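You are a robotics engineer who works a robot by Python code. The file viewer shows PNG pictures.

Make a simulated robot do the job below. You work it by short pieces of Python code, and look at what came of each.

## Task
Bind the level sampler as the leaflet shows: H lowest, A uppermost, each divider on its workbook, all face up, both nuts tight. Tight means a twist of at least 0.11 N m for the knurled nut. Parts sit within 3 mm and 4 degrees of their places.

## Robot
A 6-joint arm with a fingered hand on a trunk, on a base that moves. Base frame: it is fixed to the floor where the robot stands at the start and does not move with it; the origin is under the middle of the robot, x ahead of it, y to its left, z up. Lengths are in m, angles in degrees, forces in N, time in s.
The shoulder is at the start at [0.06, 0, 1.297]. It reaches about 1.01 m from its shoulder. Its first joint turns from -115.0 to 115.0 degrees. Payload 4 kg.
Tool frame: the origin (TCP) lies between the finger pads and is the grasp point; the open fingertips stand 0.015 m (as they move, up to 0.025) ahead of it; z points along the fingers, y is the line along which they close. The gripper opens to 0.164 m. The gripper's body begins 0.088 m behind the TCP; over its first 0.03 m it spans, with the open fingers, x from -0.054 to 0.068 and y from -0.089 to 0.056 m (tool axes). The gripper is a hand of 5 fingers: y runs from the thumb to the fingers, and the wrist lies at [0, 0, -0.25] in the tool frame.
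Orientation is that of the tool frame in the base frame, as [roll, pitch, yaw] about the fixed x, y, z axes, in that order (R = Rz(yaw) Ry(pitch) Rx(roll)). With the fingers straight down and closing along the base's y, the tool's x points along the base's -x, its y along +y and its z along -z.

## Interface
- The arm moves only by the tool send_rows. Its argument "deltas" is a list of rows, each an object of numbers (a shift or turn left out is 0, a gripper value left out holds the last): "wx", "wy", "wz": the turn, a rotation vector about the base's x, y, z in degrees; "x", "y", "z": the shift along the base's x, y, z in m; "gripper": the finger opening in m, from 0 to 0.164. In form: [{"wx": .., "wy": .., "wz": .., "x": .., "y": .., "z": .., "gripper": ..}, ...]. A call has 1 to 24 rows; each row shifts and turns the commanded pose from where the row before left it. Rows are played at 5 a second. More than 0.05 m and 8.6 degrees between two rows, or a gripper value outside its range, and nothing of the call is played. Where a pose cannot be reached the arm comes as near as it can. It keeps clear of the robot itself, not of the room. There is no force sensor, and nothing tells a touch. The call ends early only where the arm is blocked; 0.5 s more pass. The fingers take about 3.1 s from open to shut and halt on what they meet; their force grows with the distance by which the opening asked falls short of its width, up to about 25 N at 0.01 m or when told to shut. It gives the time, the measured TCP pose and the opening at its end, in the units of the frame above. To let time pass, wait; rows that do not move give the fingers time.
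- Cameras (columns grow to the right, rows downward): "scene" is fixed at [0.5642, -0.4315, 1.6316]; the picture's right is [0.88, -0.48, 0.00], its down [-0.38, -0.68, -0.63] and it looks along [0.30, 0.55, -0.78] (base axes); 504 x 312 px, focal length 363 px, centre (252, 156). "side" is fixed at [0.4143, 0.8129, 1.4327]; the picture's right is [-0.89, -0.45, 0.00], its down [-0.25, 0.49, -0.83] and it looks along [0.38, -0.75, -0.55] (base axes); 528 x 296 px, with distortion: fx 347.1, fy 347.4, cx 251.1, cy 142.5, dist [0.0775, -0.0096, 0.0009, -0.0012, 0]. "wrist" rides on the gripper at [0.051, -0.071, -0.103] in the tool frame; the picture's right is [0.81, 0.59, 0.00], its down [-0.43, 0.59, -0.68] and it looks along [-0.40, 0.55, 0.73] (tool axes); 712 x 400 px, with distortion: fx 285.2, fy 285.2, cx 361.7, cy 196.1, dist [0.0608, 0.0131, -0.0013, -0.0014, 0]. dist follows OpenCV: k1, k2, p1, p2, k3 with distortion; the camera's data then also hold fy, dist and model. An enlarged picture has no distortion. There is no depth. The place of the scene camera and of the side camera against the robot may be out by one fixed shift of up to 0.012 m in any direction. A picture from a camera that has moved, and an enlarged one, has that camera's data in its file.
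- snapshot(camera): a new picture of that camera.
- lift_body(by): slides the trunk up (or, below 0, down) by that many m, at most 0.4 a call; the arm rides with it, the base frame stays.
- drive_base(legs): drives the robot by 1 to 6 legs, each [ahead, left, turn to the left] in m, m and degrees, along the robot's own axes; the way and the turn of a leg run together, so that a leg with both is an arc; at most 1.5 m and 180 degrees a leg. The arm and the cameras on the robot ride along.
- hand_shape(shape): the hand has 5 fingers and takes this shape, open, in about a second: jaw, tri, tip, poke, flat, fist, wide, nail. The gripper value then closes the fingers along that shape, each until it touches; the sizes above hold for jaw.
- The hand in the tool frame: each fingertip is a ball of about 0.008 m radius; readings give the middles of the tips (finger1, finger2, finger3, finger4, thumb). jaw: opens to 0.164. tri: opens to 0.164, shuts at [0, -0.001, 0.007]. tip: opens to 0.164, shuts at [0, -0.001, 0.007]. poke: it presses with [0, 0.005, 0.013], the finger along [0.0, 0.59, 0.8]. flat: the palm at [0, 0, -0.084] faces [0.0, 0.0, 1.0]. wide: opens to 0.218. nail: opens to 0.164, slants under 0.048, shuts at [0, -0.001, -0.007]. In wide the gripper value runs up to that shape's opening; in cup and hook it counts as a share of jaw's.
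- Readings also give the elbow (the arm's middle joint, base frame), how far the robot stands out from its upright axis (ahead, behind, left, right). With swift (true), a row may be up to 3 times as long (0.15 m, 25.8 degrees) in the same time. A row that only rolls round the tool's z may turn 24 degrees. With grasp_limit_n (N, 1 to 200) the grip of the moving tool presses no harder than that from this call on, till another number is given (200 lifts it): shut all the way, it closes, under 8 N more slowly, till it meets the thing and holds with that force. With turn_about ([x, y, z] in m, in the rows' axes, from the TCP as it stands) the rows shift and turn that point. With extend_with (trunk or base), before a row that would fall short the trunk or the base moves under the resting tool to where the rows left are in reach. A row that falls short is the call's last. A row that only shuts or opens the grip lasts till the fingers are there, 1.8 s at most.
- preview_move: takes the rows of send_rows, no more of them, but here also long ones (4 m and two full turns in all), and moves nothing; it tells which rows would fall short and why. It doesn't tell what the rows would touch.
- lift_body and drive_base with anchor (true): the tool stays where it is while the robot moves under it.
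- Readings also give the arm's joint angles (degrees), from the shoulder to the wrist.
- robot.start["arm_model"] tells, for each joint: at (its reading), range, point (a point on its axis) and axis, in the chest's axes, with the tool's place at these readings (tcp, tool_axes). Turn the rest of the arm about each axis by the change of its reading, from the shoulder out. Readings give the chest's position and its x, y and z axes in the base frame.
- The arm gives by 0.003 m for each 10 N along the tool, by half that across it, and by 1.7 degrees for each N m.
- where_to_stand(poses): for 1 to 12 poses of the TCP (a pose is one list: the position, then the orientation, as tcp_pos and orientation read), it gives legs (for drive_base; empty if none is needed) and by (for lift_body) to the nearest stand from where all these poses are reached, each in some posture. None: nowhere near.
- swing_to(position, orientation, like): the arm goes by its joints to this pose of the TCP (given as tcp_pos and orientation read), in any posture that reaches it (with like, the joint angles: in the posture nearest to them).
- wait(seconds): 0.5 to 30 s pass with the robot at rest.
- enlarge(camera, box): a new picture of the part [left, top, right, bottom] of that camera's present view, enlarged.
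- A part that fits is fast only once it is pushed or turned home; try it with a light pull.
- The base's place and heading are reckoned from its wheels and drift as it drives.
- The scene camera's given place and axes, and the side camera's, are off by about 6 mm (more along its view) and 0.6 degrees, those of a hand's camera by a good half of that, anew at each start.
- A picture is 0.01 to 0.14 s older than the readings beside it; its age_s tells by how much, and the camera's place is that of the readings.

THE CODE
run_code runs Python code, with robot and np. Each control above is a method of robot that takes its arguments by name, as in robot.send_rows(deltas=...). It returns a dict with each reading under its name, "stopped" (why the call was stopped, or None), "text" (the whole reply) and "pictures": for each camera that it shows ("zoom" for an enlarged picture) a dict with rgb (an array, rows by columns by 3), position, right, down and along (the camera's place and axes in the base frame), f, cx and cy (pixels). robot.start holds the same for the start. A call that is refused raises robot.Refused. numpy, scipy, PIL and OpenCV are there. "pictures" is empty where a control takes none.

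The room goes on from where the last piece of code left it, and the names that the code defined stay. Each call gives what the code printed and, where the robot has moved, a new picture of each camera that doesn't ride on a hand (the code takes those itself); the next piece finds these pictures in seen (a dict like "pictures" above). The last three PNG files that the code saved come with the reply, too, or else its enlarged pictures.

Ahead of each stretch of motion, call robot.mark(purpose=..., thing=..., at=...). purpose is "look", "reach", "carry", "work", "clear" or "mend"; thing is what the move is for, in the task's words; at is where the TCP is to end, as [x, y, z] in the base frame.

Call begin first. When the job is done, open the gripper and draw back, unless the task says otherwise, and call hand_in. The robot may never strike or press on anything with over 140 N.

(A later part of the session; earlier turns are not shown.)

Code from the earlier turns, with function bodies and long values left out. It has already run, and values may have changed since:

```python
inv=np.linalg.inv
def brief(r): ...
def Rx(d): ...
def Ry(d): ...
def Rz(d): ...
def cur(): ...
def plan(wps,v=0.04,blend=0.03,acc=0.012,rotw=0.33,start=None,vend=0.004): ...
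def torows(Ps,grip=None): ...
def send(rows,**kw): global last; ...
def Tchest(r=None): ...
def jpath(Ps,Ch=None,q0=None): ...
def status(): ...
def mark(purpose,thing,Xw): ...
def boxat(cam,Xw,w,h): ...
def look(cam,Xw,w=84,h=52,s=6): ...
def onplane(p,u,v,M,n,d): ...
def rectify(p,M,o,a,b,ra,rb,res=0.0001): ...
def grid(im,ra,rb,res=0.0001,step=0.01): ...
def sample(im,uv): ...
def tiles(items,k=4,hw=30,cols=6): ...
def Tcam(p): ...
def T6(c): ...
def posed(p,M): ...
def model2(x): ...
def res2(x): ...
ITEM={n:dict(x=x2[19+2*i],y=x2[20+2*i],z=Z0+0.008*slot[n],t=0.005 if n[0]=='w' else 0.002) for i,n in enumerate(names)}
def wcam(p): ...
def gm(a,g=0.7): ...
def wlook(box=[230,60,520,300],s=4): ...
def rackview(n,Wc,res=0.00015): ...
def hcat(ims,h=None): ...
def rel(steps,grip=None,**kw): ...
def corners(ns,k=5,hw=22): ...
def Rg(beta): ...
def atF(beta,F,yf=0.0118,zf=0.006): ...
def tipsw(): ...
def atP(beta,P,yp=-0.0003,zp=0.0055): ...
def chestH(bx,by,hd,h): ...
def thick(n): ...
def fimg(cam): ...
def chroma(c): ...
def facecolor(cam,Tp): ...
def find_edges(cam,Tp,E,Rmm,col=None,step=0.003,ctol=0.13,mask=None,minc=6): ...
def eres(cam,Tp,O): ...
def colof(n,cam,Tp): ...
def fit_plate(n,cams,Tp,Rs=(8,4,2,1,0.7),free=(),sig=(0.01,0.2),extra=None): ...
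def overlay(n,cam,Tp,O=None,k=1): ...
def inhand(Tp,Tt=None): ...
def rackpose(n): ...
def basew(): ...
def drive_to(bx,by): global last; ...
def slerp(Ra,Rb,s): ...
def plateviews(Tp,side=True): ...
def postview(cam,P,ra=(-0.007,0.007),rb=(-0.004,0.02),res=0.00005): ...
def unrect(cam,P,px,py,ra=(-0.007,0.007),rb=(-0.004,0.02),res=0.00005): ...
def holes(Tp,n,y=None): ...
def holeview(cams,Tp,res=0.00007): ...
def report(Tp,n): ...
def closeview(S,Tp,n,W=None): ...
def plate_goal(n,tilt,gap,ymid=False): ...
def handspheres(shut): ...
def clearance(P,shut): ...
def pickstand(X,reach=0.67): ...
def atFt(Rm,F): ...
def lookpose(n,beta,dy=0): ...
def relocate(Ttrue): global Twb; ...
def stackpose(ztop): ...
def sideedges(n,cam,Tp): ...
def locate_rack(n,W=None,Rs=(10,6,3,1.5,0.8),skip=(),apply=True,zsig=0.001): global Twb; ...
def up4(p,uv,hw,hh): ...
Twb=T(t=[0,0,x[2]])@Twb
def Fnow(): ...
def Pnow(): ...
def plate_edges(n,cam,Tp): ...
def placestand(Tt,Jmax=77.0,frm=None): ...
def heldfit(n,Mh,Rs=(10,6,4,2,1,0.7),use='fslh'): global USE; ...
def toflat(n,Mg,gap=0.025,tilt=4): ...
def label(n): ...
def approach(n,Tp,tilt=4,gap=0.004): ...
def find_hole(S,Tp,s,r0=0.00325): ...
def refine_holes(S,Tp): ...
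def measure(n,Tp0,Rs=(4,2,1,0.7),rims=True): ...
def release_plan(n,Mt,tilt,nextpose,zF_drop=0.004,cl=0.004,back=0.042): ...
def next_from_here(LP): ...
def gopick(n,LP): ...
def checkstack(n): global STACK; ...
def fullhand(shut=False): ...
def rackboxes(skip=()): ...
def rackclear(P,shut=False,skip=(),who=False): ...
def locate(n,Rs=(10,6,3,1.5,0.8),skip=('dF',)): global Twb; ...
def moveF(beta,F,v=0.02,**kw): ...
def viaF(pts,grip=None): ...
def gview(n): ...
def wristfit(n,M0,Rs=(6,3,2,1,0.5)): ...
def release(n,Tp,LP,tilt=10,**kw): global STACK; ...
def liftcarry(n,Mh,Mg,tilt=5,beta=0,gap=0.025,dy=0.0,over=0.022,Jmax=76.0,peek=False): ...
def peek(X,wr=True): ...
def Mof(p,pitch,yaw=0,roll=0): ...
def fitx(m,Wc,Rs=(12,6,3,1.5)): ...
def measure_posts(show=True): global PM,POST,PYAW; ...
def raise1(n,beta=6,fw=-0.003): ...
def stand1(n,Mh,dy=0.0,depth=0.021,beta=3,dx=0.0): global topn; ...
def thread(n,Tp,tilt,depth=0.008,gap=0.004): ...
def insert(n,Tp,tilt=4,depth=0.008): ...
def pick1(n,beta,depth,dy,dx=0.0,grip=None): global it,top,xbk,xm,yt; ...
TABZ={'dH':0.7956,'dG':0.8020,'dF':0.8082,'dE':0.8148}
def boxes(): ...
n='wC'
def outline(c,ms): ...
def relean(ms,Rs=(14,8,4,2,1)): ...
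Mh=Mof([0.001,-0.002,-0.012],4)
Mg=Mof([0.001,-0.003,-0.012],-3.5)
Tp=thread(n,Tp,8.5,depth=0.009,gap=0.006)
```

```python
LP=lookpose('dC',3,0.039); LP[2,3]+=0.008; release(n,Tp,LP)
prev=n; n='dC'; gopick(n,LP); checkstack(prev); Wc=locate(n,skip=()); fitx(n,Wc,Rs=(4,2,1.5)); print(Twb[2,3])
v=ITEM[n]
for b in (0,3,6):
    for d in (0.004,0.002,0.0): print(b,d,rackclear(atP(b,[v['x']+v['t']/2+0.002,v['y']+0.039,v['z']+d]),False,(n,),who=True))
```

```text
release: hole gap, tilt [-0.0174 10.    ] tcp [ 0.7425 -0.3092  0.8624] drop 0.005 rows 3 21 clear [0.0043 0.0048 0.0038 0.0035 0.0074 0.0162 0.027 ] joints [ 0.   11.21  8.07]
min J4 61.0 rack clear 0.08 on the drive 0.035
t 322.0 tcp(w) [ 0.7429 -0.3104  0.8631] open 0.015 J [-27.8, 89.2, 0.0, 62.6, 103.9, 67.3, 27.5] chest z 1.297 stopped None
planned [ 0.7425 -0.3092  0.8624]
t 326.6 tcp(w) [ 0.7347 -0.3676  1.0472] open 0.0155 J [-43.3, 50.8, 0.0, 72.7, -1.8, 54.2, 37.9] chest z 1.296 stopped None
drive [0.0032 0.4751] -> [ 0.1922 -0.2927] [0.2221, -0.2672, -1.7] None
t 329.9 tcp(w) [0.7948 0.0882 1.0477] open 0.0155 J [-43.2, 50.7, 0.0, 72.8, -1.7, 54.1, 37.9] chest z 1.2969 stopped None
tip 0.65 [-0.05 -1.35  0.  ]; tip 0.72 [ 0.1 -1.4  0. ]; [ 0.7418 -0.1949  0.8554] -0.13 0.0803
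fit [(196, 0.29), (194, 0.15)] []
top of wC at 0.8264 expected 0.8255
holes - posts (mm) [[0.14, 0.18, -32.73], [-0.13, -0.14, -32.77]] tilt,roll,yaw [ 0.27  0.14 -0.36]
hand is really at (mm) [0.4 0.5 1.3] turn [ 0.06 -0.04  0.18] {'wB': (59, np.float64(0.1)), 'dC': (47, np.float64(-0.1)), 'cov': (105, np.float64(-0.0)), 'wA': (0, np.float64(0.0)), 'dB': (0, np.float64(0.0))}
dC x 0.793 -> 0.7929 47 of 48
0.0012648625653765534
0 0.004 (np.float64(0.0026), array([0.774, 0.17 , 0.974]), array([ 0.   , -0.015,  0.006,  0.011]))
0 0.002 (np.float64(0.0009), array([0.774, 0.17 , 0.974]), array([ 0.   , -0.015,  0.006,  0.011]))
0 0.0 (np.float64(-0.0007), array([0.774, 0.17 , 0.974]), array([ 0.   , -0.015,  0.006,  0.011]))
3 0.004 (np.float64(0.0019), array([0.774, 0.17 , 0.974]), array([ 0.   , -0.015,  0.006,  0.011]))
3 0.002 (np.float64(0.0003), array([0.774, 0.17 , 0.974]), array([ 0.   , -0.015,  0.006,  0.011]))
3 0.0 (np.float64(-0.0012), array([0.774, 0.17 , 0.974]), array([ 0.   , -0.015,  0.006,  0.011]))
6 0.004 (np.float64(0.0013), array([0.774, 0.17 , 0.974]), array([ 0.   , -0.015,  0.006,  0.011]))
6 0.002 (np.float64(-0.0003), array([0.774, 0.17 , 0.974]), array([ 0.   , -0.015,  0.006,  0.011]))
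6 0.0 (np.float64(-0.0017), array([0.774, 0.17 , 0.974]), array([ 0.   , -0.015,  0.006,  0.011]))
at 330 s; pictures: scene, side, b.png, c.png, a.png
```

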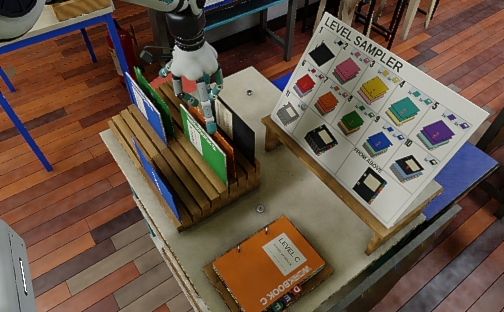

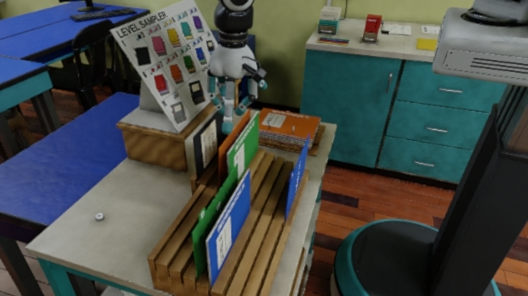

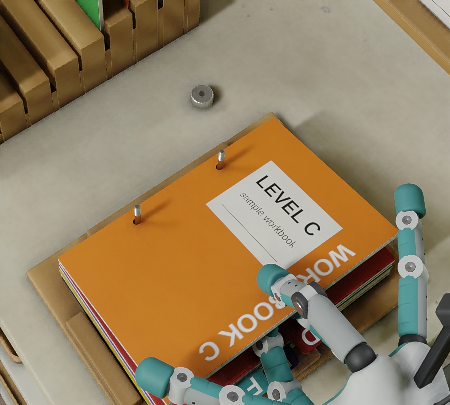

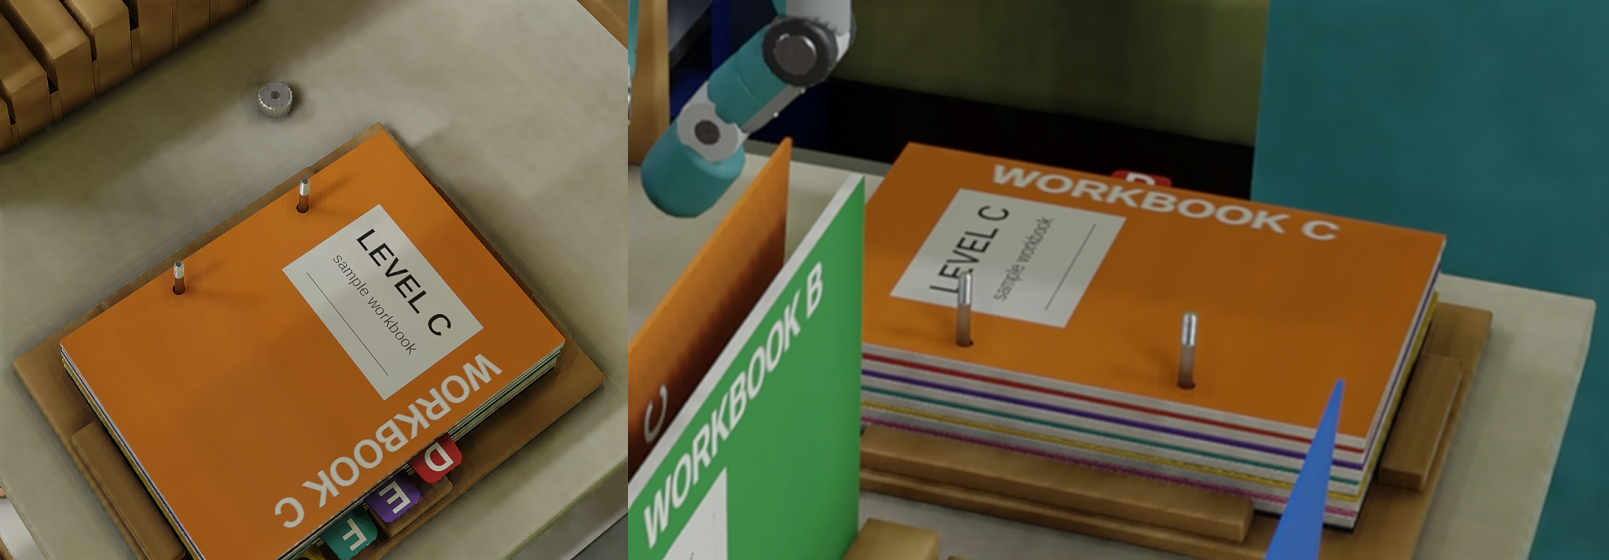

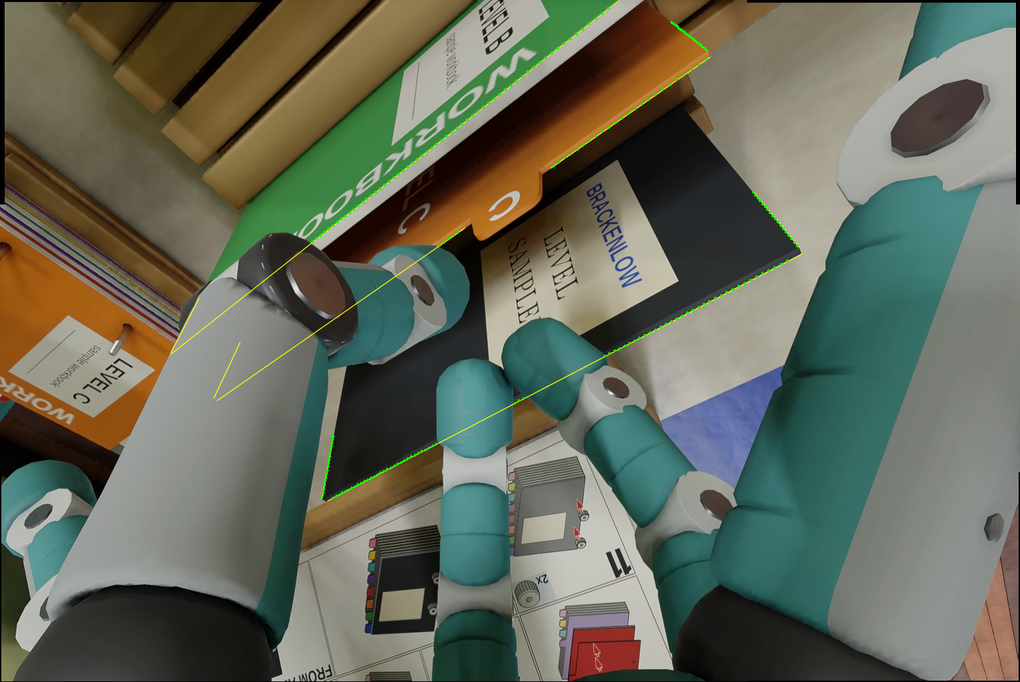

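```python
STACK=0.8261
it=ITEM[n]; xm=it['x']+it['t']/2; xbk=it['x']+it['t']; top=it['z']; yt=it['y']+0.039
wp=[atP(2,[xm+a,yt,top+b]) for a,b in [(0.000,0.032),(0.0005,0.013),(0.0045,0.003)]]
mark('reach',label(n),wp[-1][:3,3]); send(torows(plan(wp,v=[0.018,0.010,0.005],blend=0.004,vend=0.003))); status(); print(tipsw()-[xm,yt,top]); peek([xm,yt,top])
```

```text
t 332.3 tcp(w) [0.7984 0.1053 0.9902] open 0.0155 J [-44.1, 58.8, 0.0, 67.2, -1.4, 52.4, 38.2] chest z 1.2965 stopped None
[[-0.0324  0.1127  0.0175]
 [ 0.018   0.0099  0.0008]
 [ 0.0178 -0.0087  0.002 ]
 [-0.0338 -0.1124  0.0175]
 [-0.0108  0.0012 -0.0003]]
at 332 s; pictures: scene, side, a.png
```

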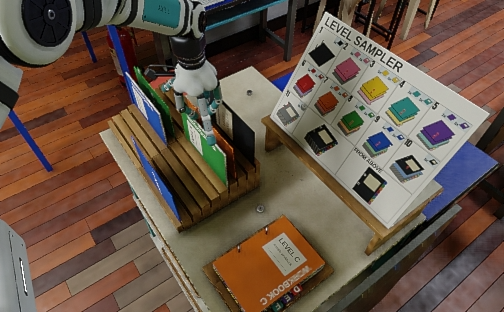

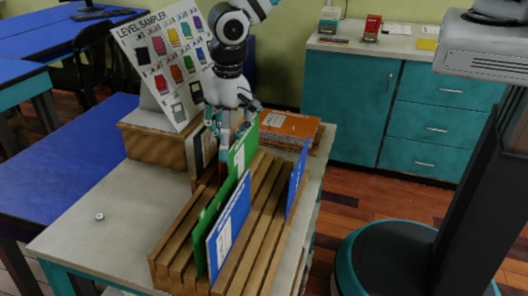

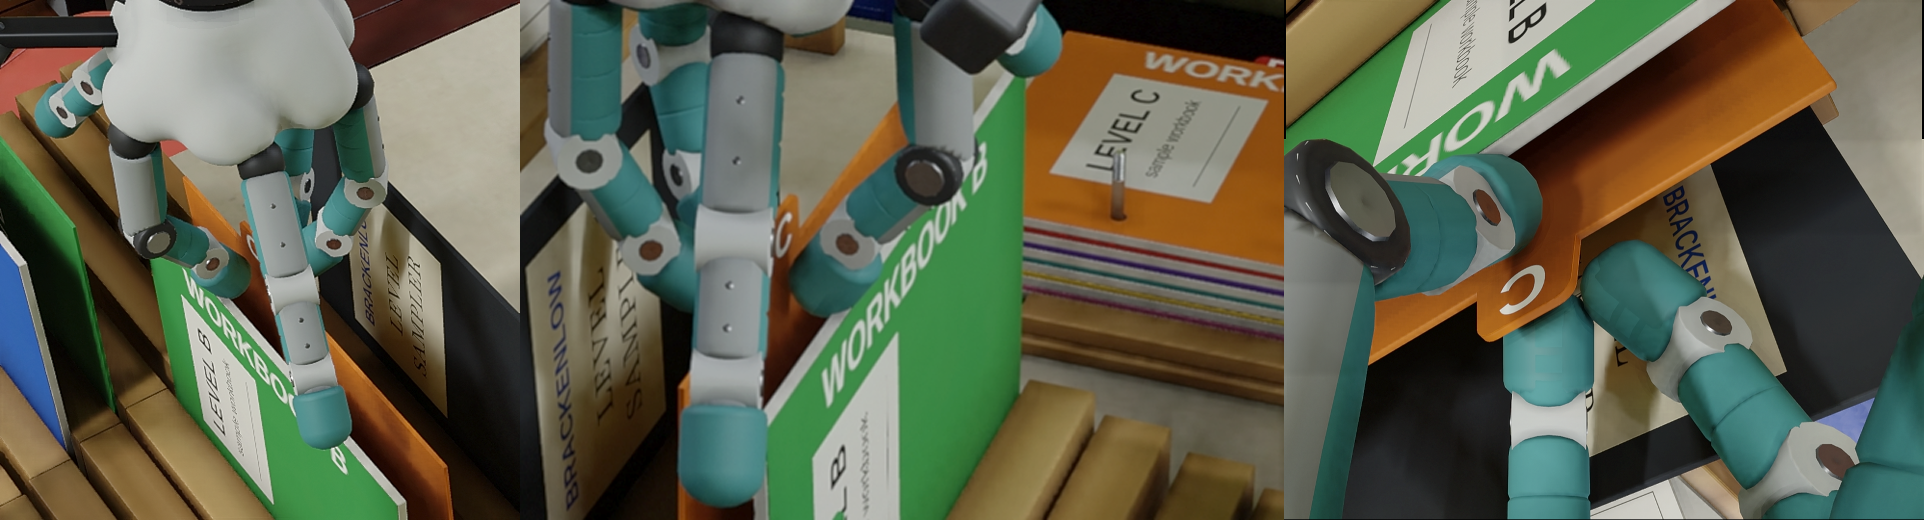

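```python
rel([(0.0005,-0.001,0),(0.0005,0,0),(0,0,0)],grip=0.0); status(); Twb[2,3]=0
Mh=Mof([-0.039,-0.001,0.005],10); Mg=Mof([-0.039,0.0,0.005],10,-2)
Tp=liftcarry(n,Mh,Mg,tilt=5,beta=10,gap=0.028)
```

```text
t 333.4 tcp(w) [0.8001 0.1052 0.9909] open 0.0 J [-44.0, 58.7, 0.0, 67.2, -1.4, 52.4, 38.1] chest z 1.2965 stopped None
stand (np.float64(0.2659166326590464), 0.19, np.float64(-0.56), array([-6., 82., 79., 86., 75., 19.]))
lift 0.16 rows 8 margin 23.9
t 335.4 tcp(w) [0.7995 0.1046 1.1515] open 0.0 J [-45.8, 41.3, 0.0, 74.0, -7.3, 56.9, 42.3] chest z 1.2965 stopped None
drive [ 0.0281 -0.2644] -> [ 0.1877 -0.5589] [0.2399, -0.5315, -1.8] None
swing rows 19 err 0.0 margin 5.3 plate: lowest 0.884 max x 0.847 max y -0.092
t 341.9 tcp(w) [ 0.779  -0.3353  0.8991] open 0.0 J [-5.5, 77.2, 0.0, 84.4, 86.1, 75.4, 18.6] chest z 1.2977 stopped None
[[0.0894, -0.0296, 0.0052], [0.0052, 0.0081, 0.0074], [-0.0054, 0.0071, 0.0072], [-0.0886, -0.0289, 0.005], [0.0001, -0.0042, 0.0047]]
fit [(214, 0.32), (221, 0.33)] []
hole rims vs model (mm) [[-0.32, 0.07], [-0.16, -0.24]] [(np.float64(6.46), 42), (np.float64(6.35), 38)]
holes - posts (mm) [[2.83, -0.43, 21.65], [2.39, -4.78, 24.45]] tilt,roll,yaw [-6.5  -1.71 -3.35]
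in hand: fore-edge middle [-0.0429  0.003   0.0023] turn xyz [ 8.53  1.33 -1.27]
at 342 s; pictures: scene, side, a.png
```

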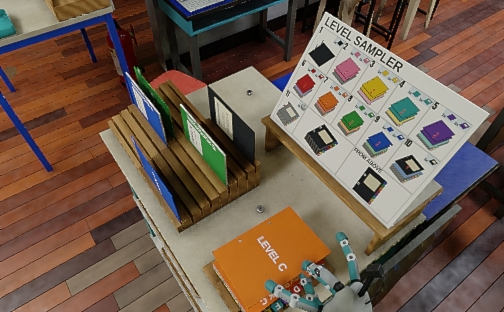

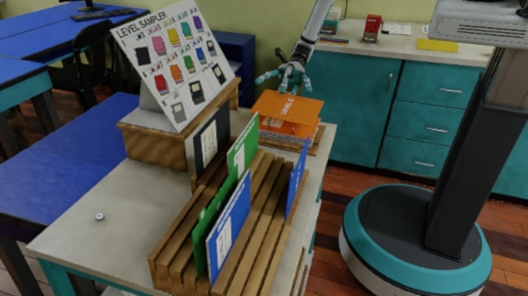

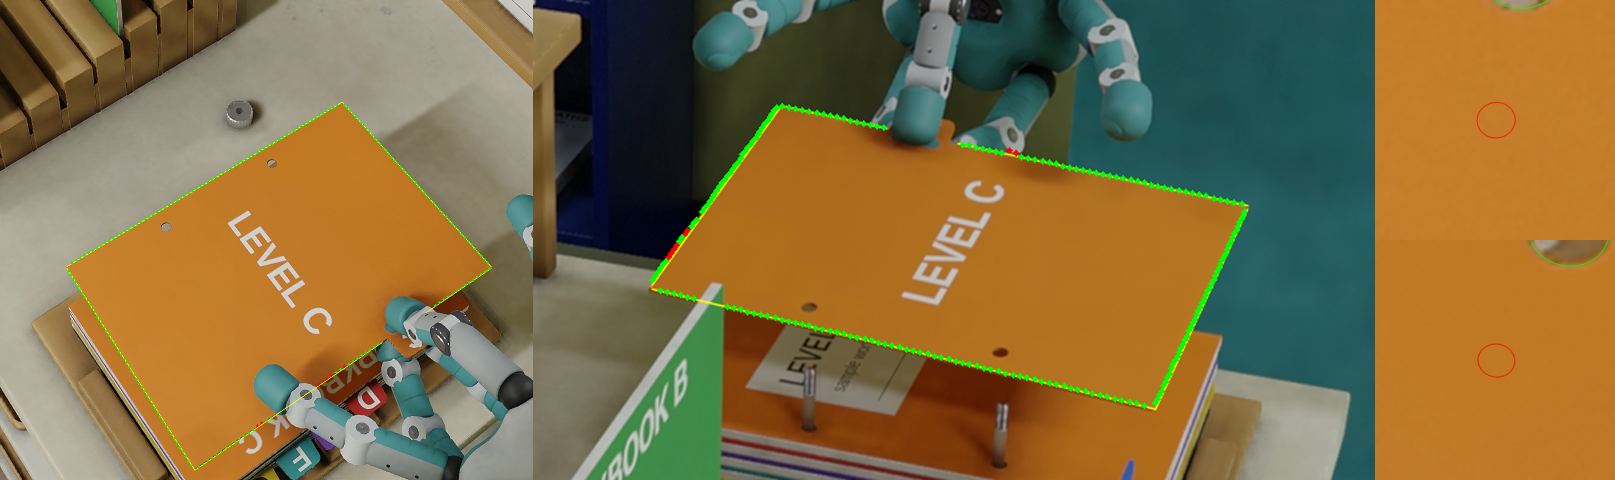

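```python
def options(tls,d=0.008):
    for tl in tls:
        G=plate_goal(n,tl,-d)@inv(inv(cur())@Tp); print(tl,jpath(plan([G]))[0][-1].round(1),clearance(G,True).round(4),clearance(G,False).round(4))
options((5,6,7))
Tp=thread(n,Tp,6.5)
```

```text
5 [-6.1 86.  72.5 83.  78.2 23.5] 0.0085 0.006
6 [-6.2 84.9 73.6 82.7 77.3 23.5] 0.0107 0.0081
7 [-6.4 83.8 74.7 82.5 76.3 23.6] 0.013 0.0102
rows 3 margin 4.2 clear 0.0229
t 342.8 tcp(w) [ 0.7848 -0.3326  0.8782] open 0.0 J [-6.0, 82.1, 0.0, 76.3, 82.2, 76.9, 23.7] chest z 1.2977 stopped None
fit [(215, 0.24), (217, 0.63)] []
hole rims vs model (mm) [[-0.23, 0.02], [-0.19, 0.02]] [(np.float64(6.51), 43), (np.float64(6.4), 47)]
holes - posts (mm) [[0.95, -1.01, 3.37], [0.68, -0.87, 3.57]] tilt,roll,yaw [-6.91 -0.03 -0.04]
clear 0.0115
t 344.4 tcp(w) [ 0.7837 -0.3311  0.8668] open 0.0 J [-6.0, 84.3, 0.0, 74.3, 82.5, 77.5, 23.5] chest z 1.2977 stopped None
fit [(212, 0.1), (191, 0.17)] []
holes - posts (mm) [[0.06, 0.12, -7.45], [-0.2, 0.26, -7.68]] tilt,roll,yaw [-6.27  0.28 -0.02]
at 344 s; pictures: scene, side, b.png, a.png
```

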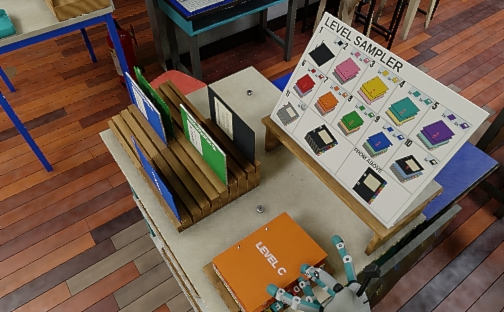

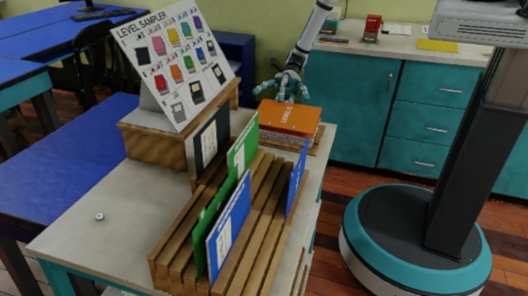

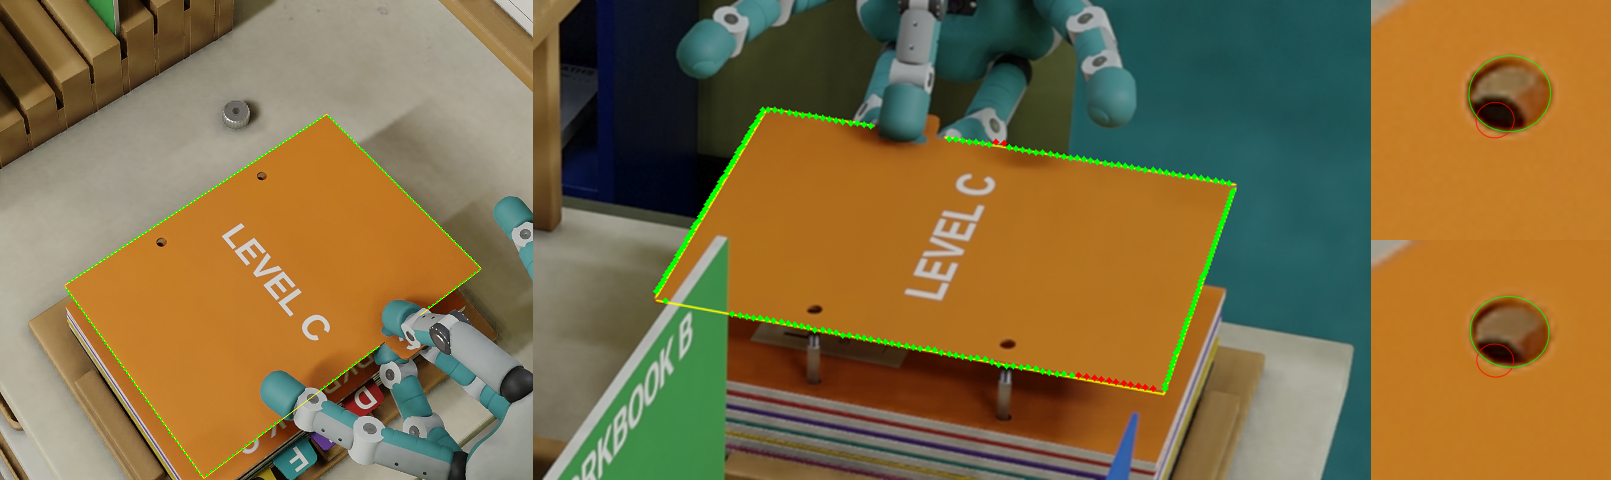

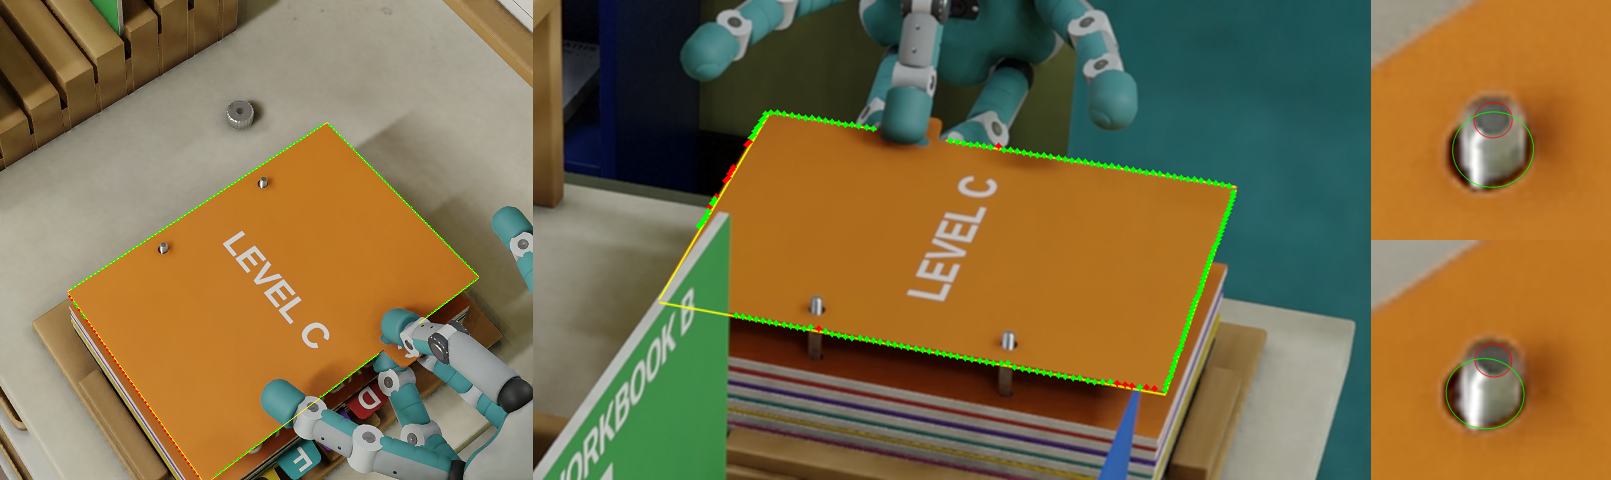

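```python
LP=lookpose('wB',4,-0.001); release(n,Tp,LP); TABZ['dC']=STACK
prev=n; n='wB'; gopick(n,LP); checkstack(prev); Wc=locate(n,skip=()); fitx(n,Wc,Rs=(4,2,1.5)); print(Twb[2,3])
v=ITEM[n]; print(rackclear(atP(4,[v['x']+v['t']/2,v['y']-0.001,v['z']-0.014]),False,(n,),who=True))
```

```text
release: hole gap, tilt [-0.0237 10.    ] tcp [ 0.7835 -0.3299  0.8597] drop 0.009 rows 3 19 clear [0.0044 0.0038 0.0087 0.0164 0.0269 0.0411 0.0591] joints [0.   3.59 6.77]
min J4 74.0 rack clear 0.038 on the drive 0.04
t 346.5 tcp(w) [ 0.7852 -0.3297  0.8601] open 0.0157 J [-6.6, 82.7, 0.0, 76.1, 81.8, 73.5, 23.4] chest z 1.2977 stopped None
planned [ 0.7835 -0.3299  0.8597]
t 350.8 tcp(w) [ 0.7685 -0.145   1.031 ] open 0.0152 J [-47.0, 51.2, 0.0, 74.8, -3.6, 50.6, 42.1] chest z 1.2965 stopped None
drive [-0.0233  0.2078] -> [ 0.1957 -0.3454] [0.2286, -0.3181, -1.6] None
t 353.1 tcp(w) [0.7714 0.0697 1.0297] open 0.0152 J [-46.9, 51.4, 0.0, 74.5, -3.5, 50.7, 42.1] chest z 1.2964 stopped None
tip 0.6 [-0.15 -1.4   0.  ]; tip 0.58 [ 0.05 -1.45  0.  ]; [ 0.7417 -0.1949  0.8554] -0.13 0.0803
fit [(209, 0.26), (172, 0.69)] []
top of dC at 0.8283 expected 0.8277
holes - posts (mm) [[0.54, 0.92, -28.6], [0.23, 0.83, -28.19]] tilt,roll,yaw [ 0.22 -0.18 -0.2 ]
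hand is really at (mm) [-0.8 -1.8  1.1] turn [ 0.05 -0.03 -0.2 ] {'wB': (56, np.float64(0.3)), 'cov': (73, np.float64(-0.3)), 'wA': (0, np.float64(0.0)), 'dB': (0, np.float64(0.0))}
wB x 0.7703 -> 0.7705 56 of 56
0.0010724363001636998
(np.float64(0.002), array([0.744, 0.395, 0.966]), array([ 0.112, -0.036, -0.009,  0.011]))
at 353 s; pictures: scene, side, b.png, c.png, a.png
```

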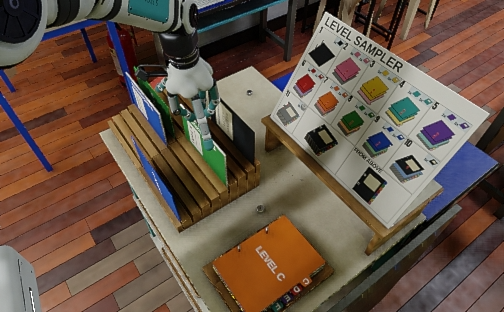

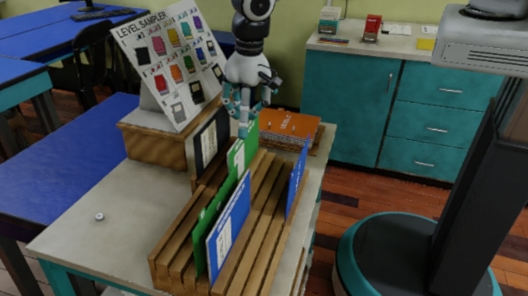

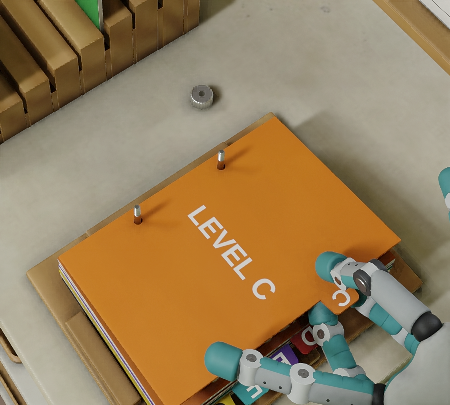

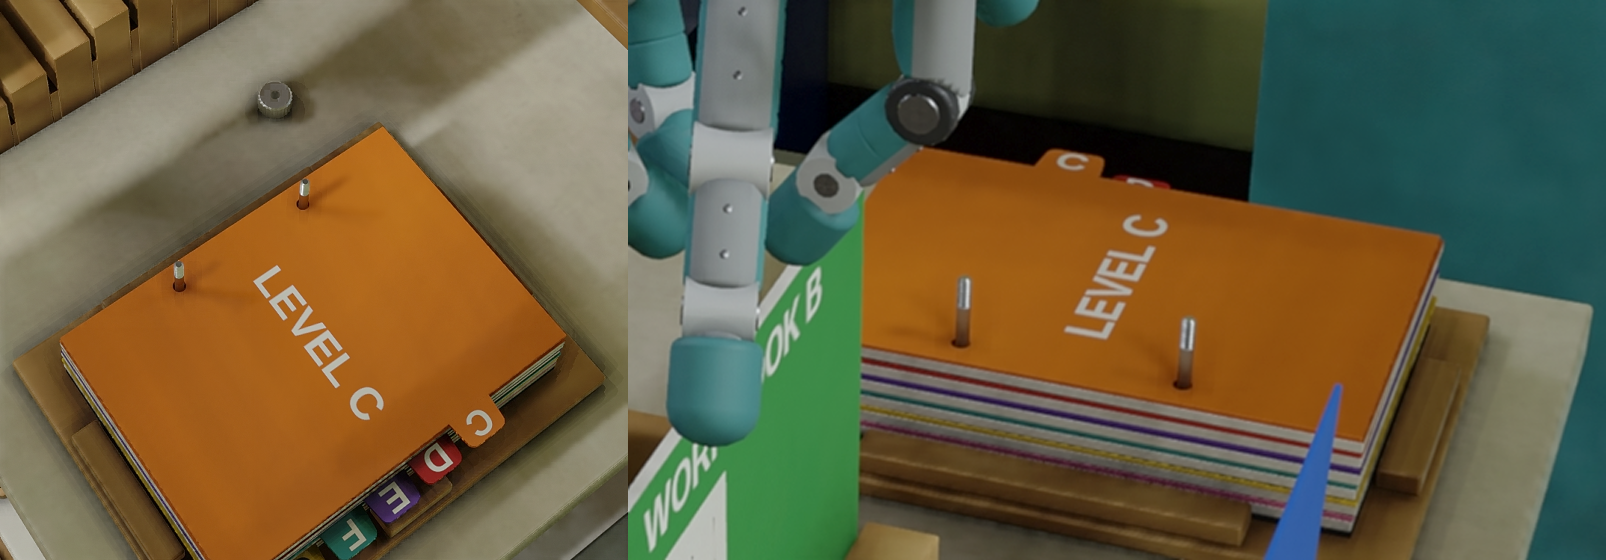

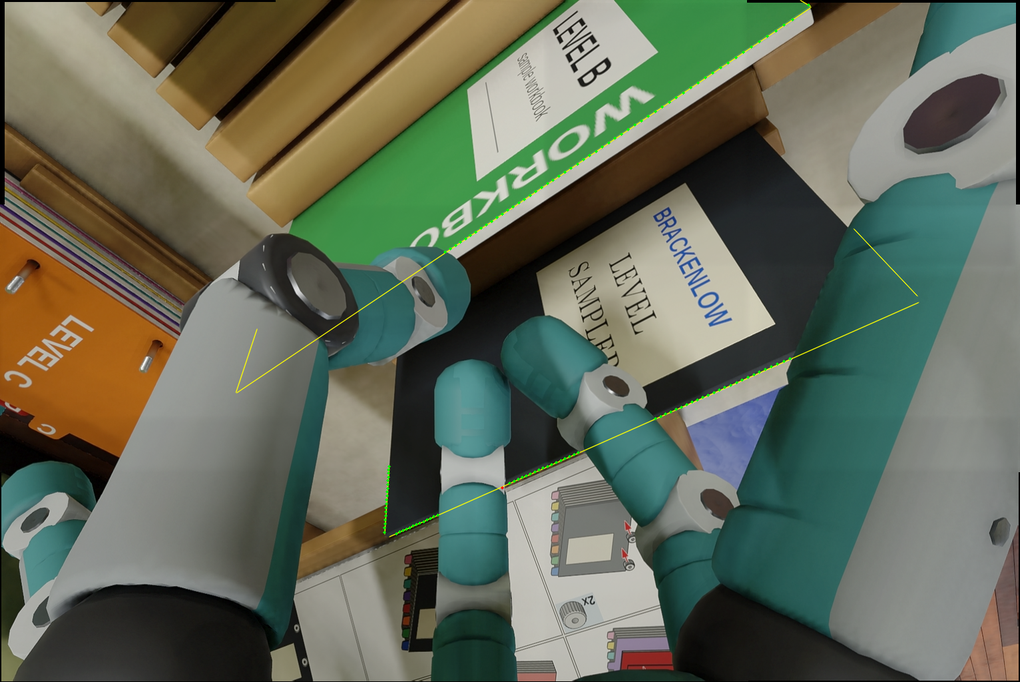

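```python
STACK=0.8279; TABZ['dC']=STACK
print(rackclear(atP(1,[v['x']+v['t']/2,v['y']-0.002,v['z']-0.0135]),False,(n,),who=True))
pick1(n,1,0.0135,-0.002,grip=0.020)
```

```text
(np.float64(0.0037), array([0.744, 0.395, 0.966]), array([ 0.112, -0.036, -0.009,  0.011]))
t 354.7 tcp(w) [0.7728 0.0615 0.9663] open 0.0201 J [-45.7, 58.9, 0.0, 70.9, -0.7, 49.1, 39.2] chest z 1.2964 stopped None
[[-0.0367  0.1118  0.0023]
 [ 0.0146  0.0092 -0.0133]
 [ 0.0155 -0.0124 -0.0154]
 [-0.0371 -0.1134  0.002 ]
 [-0.018  -0.0017 -0.0162]]
at 355 s; pictures: scene, side, a.png
```

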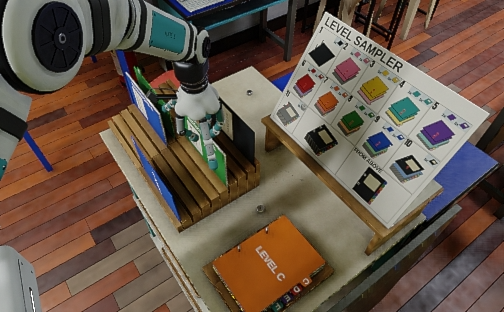

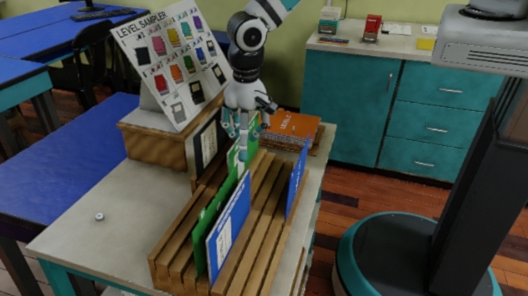

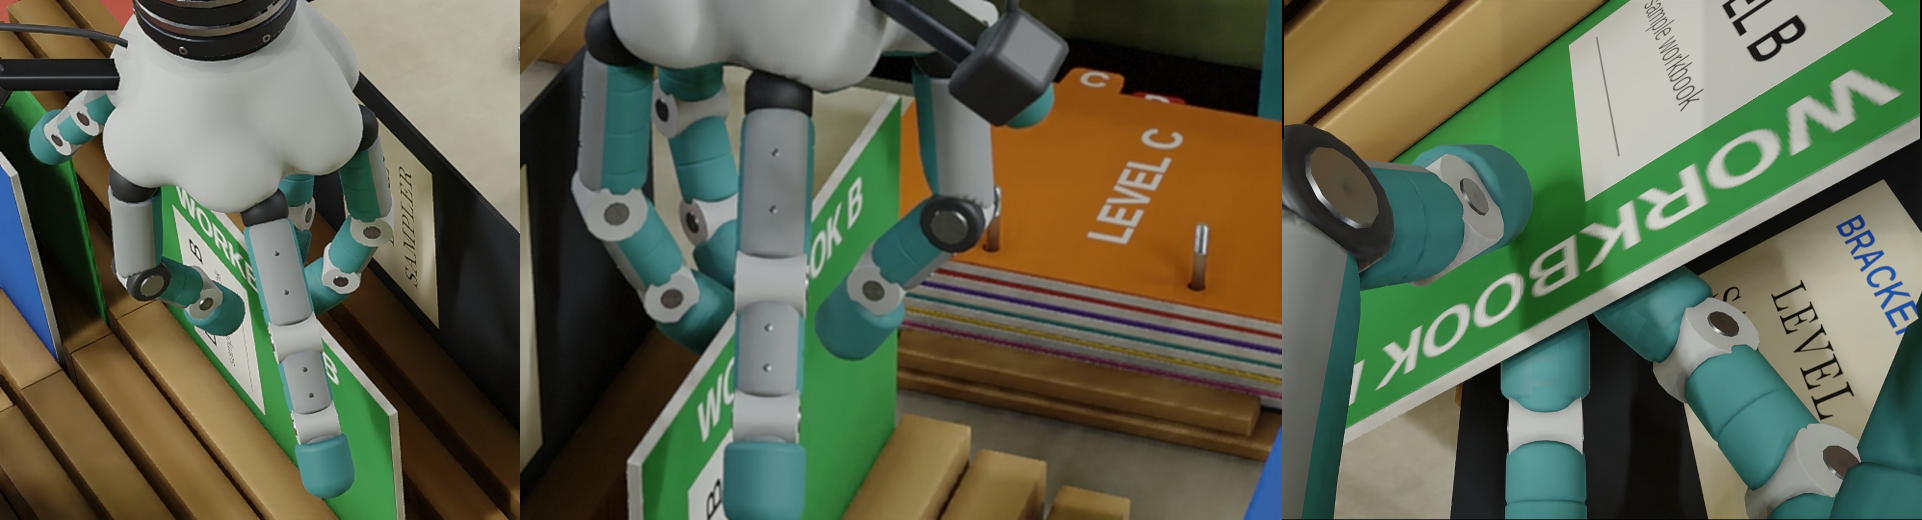

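```python
rel([(0,0.0015,0),(0,0.001,0),(0,0,0),(0,0,0)],grip=0.0); status(); Twb[2,3]=0
Mh=Mof([0.001,-0.002,-0.009],4); Mg=Mof([0.001,-0.002,-0.009],-3)
Tp=liftcarry(n,Mh,Mg,tilt=9,beta=4)
```

```text
t 355.9 tcp(w) [0.7732 0.0644 0.9655] open 0.0 J [-45.9, 59.2, 0.0, 70.5, -0.7, 49.2, 39.4] chest z 1.2963 stopped None
stand (np.float64(0.3991762776542954), 0.11, np.float64(-0.7354999999999997), array([-24.,  96.,  52., 101.,  76.,  32.]))
lift 0.115 rows 7 margin 25.6
t 357.7 tcp(w) [0.7724 0.065  1.0805] open 0.0008 J [-46.6, 47.3, 0.0, 73.7, -2.9, 56.1, 40.9] chest z 1.2963 stopped None
drive [-0.0354 -0.3976] -> [ 0.1098 -0.7323] [0.1817, -0.7114, -1.7] None
swing rows 19 err 0.0 margin 4.3 plate: lowest 0.883 max x 0.847 max y -0.168
t 364.4 tcp(w) [ 0.7395 -0.3218  0.9025] open 0.0007 J [-23.4, 89.6, 0.0, 60.1, 101.4, 76.7, 29.5] chest z 1.2973 stopped None
[[0.0889, -0.0291, 0.005], [0.0054, 0.0062, 0.0067], [-0.005, 0.0067, 0.008], [-0.0891, -0.0294, 0.0054], [-0.0001, -0.0066, 0.0048]]
fit [(201, 0.31), (227, 0.36)] []
hole rims vs model (mm) [[-0.08, 0.03], [0.09, 0.02]] [(np.float64(6.38), 44), (np.float64(6.43), 46)]
holes - posts (mm) [[-8.17, -5.66, 34.79], [-8.51, -3.52, 35.72]] tilt,roll,yaw [-4.64 -0.61  1.37]
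in hand: fore-edge middle [-0.0028 -0.0018 -0.0132] turn xyz [ 1.46 -1.73 -0.52]
at 364 s; pictures: scene, side, a.png
```

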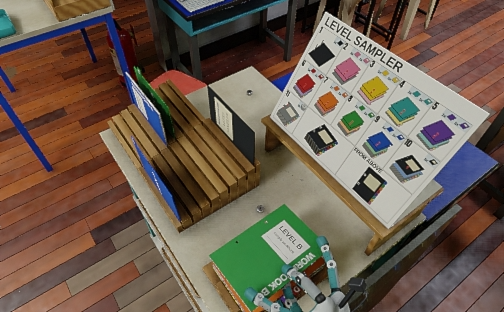

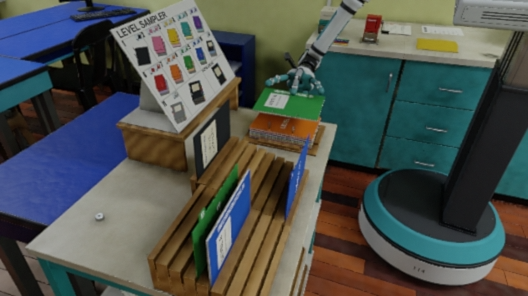

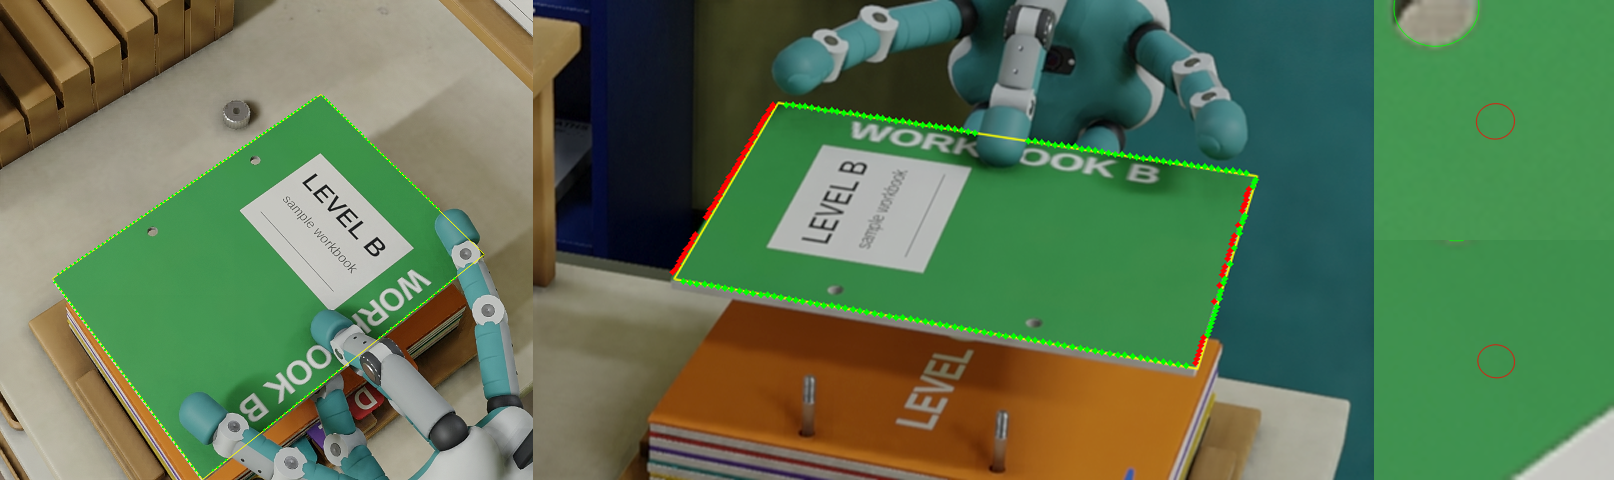

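```python
options((8,9,10),0.009)
Tp=thread(n,Tp,9,depth=0.009,gap=0.006)
```

```text
8 [-24.3  94.5  53.9 101.3  72.1  31.6] 0.0026 -0.0005
9 [-24.4  93.3  55.3 100.9  71.3  31.5] 0.0052 0.0021
10 [-24.5  92.2  56.5 100.5  70.4  31.5] 0.0077 0.0046
rows 3 margin 4.7 clear 0.0179
t 365.3 tcp(w) [ 0.7452 -0.3169  0.8832] open 0.0007 J [-24.2, 90.1, 0.0, 59.1, 101.2, 71.8, 31.1] chest z 1.2973 stopped None
fit [(200, 0.11), (221, 0.18)] []
hole rims vs model (mm) [[-0.34, 0.02], [-0.14, -0.01]] [(np.float64(6.38), 47), (np.float64(6.38), 48)]
holes - posts (mm) [[1.6, 0.54, 6.88], [1.28, 0.38, 6.49]] tilt,roll,yaw [-8.6   0.41 -0.22]
clear 0.0064
t 367.2 tcp(w) [ 0.7439 -0.3186  0.8684] open 0.0007 J [-24.2, 92.4, 0.0, 56.9, 101.0, 71.4, 30.7] chest z 1.2973 stopped None
fit [(170, 0.11), (217, 0.12)] []
holes - posts (mm) [[0.53, -0.53, -7.16], [0.22, -0.6, -7.15]] tilt,roll,yaw [-7.54  0.11 -0.18]
at 367 s; pictures: scene, side, b.png, a.png
```

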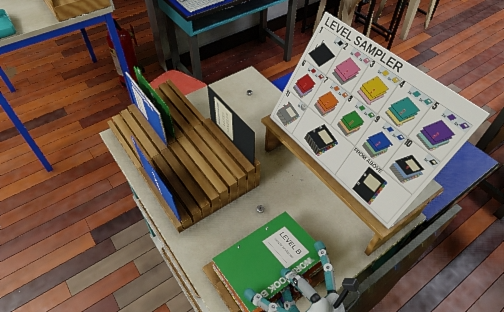

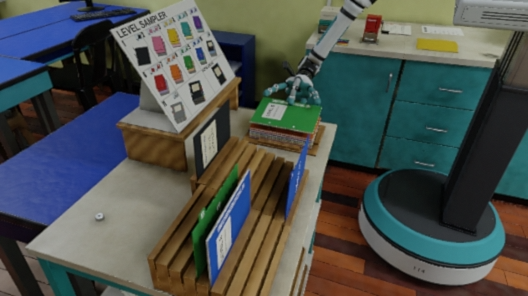

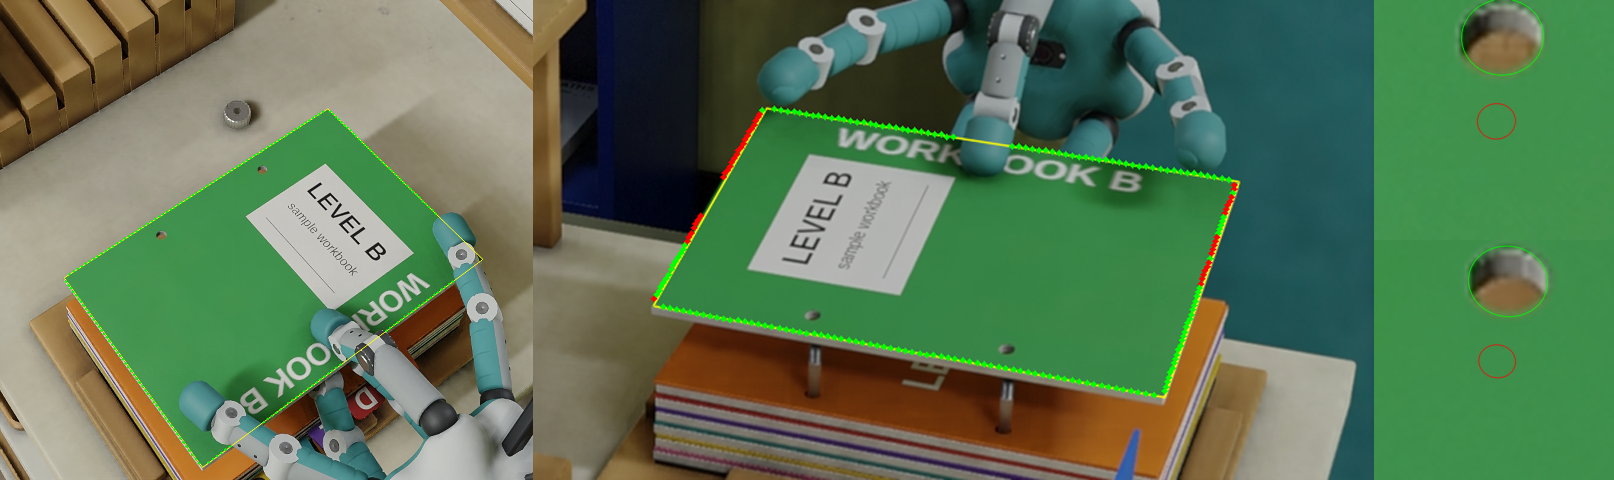

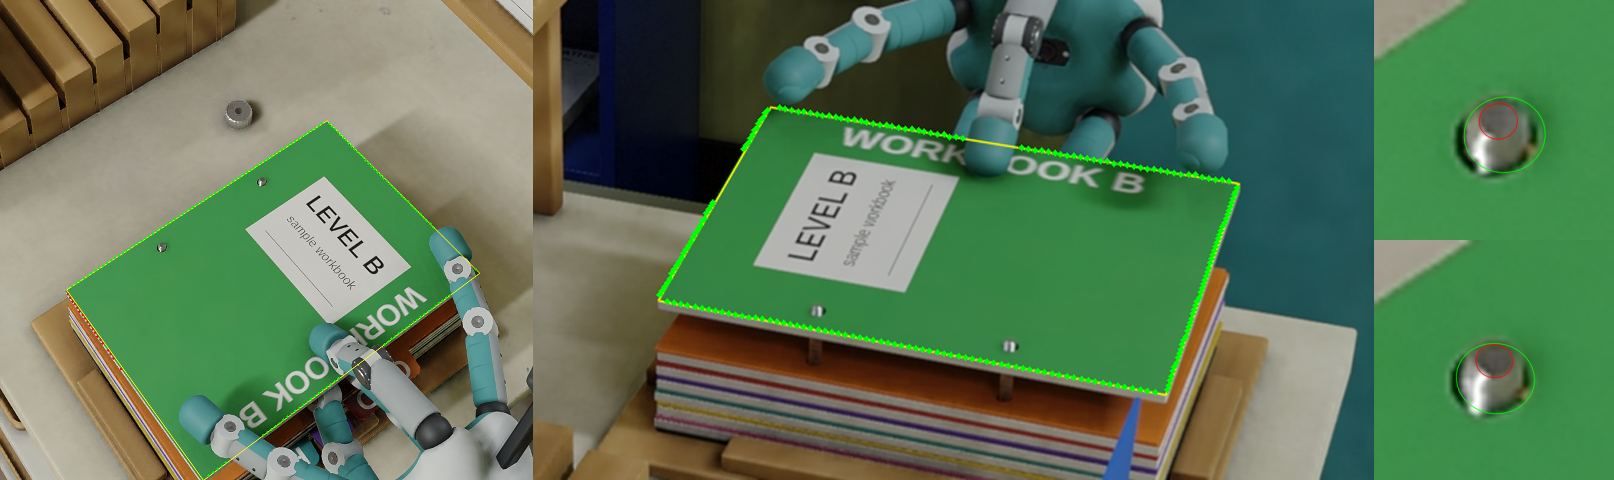

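```python
relean(['dB','wA'])
LP=lookpose('dB',-5,-0.001); release(n,Tp,LP)
prev=n; n='dB'; gopick(n,LP); checkstack(prev); Wc=locate(n,skip=()); fitx(n,Wc,Rs=(4,2,1.5)); print(Twb[2,3])
v=ITEM[n]
for b in (-2,-5,-8):
    for d in (0.007,0.009): print(b,d,rackclear(atP(b,[v['x']+v['t']/2+0.005,v['y']-0.001,v['z']-d]),False,(n,),who=True))
```

```text
dB 0.7421 -> 0.7436 173; wA 0.7146 -> 0.7146 164; 
release: hole gap, tilt [-0.0129 10.    ] tcp [ 0.7436 -0.3174  0.8679] drop 0.006 rows 3 20 clear [0.0042 0.0039 0.004  0.0039 0.0108 0.021  0.032 ] joints [0.   9.57 8.15]
min J4 56.0 rack clear 0.079 on the drive 0.039
t 369.3 tcp(w) [ 0.7435 -0.3163  0.8677] open 0.0155 J [-24.5, 90.8, 0.0, 58.3, 99.5, 69.2, 31.2] chest z 1.2973 stopped None
planned [ 0.7436 -0.3174  0.8679]
t 373.6 tcp(w) [ 0.6613 -0.2836  1.0233] open 0.0157 J [-48.6, 57.2, 0.0, 64.6, 3.5, 61.5, 39.2] chest z 1.297 stopped None
drive [0.0094 0.5786] -> [ 0.1907 -0.1544] [0.2081, -0.1285, -1.8] None
t 377.8 tcp(w) [0.7427 0.2895 1.0231] open 0.0157 J [-48.6, 57.5, 0.0, 64.2, 3.6, 61.8, 39.4] chest z 1.2967 stopped None
tip 0.63 [-0.2 -1.5  0. ]; tip 0.78 [ 0.  -1.5  0. ]; [ 0.7417 -0.195   0.8554] -0.1 0.0803
fit [(200, 0.41), (210, 0.2)] []
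top of wB at 0.8327 expected 0.832
holes - posts (mm) [[0.85, -0.1, -26.33], [0.54, -0.1, -26.4]] tilt,roll,yaw [ 0.33  0.16 -0.09]
hand is really at (mm) [-3.3  8.6 -0.3] turn [ 0.   -0.    0.47] {'wA': (0, np.float64(-0.2)), 'dB': (41, np.float64(0.2))}
dB x 0.7436 -> 0.7439 37 of 55
-0.0002770158635918526
-2 0.007 (np.float64(0.0033), array([0.719, 0.395, 0.958]), array([ 0.   , -0.021, -0.002,  0.011]))
-2 0.009 (np.float64(0.0021), array([0.719, 0.395, 0.958]), array([ 0.   , -0.021, -0.002,  0.011]))
-5 0.007 (np.float64(0.0043), array([0.719, 0.395, 0.958]), array([ 0.   , -0.021, -0.002,  0.011]))
-5 0.009 (np.float64(0.0031), array([0.719, 0.395, 0.958]), array([ 0.   , -0.021, -0.002,  0.011]))
-8 0.007 (np.float64(0.0054), array([0.719, 0.395, 0.958]), array([ 0.   , -0.021, -0.002,  0.011]))
-8 0.009 (np.float64(0.0041), array([0.719, 0.395, 0.958]), array([ 0.   , -0.021, -0.002,  0.011]))
at 378 s; pictures: scene, side, b.png, c.png, a.png
```

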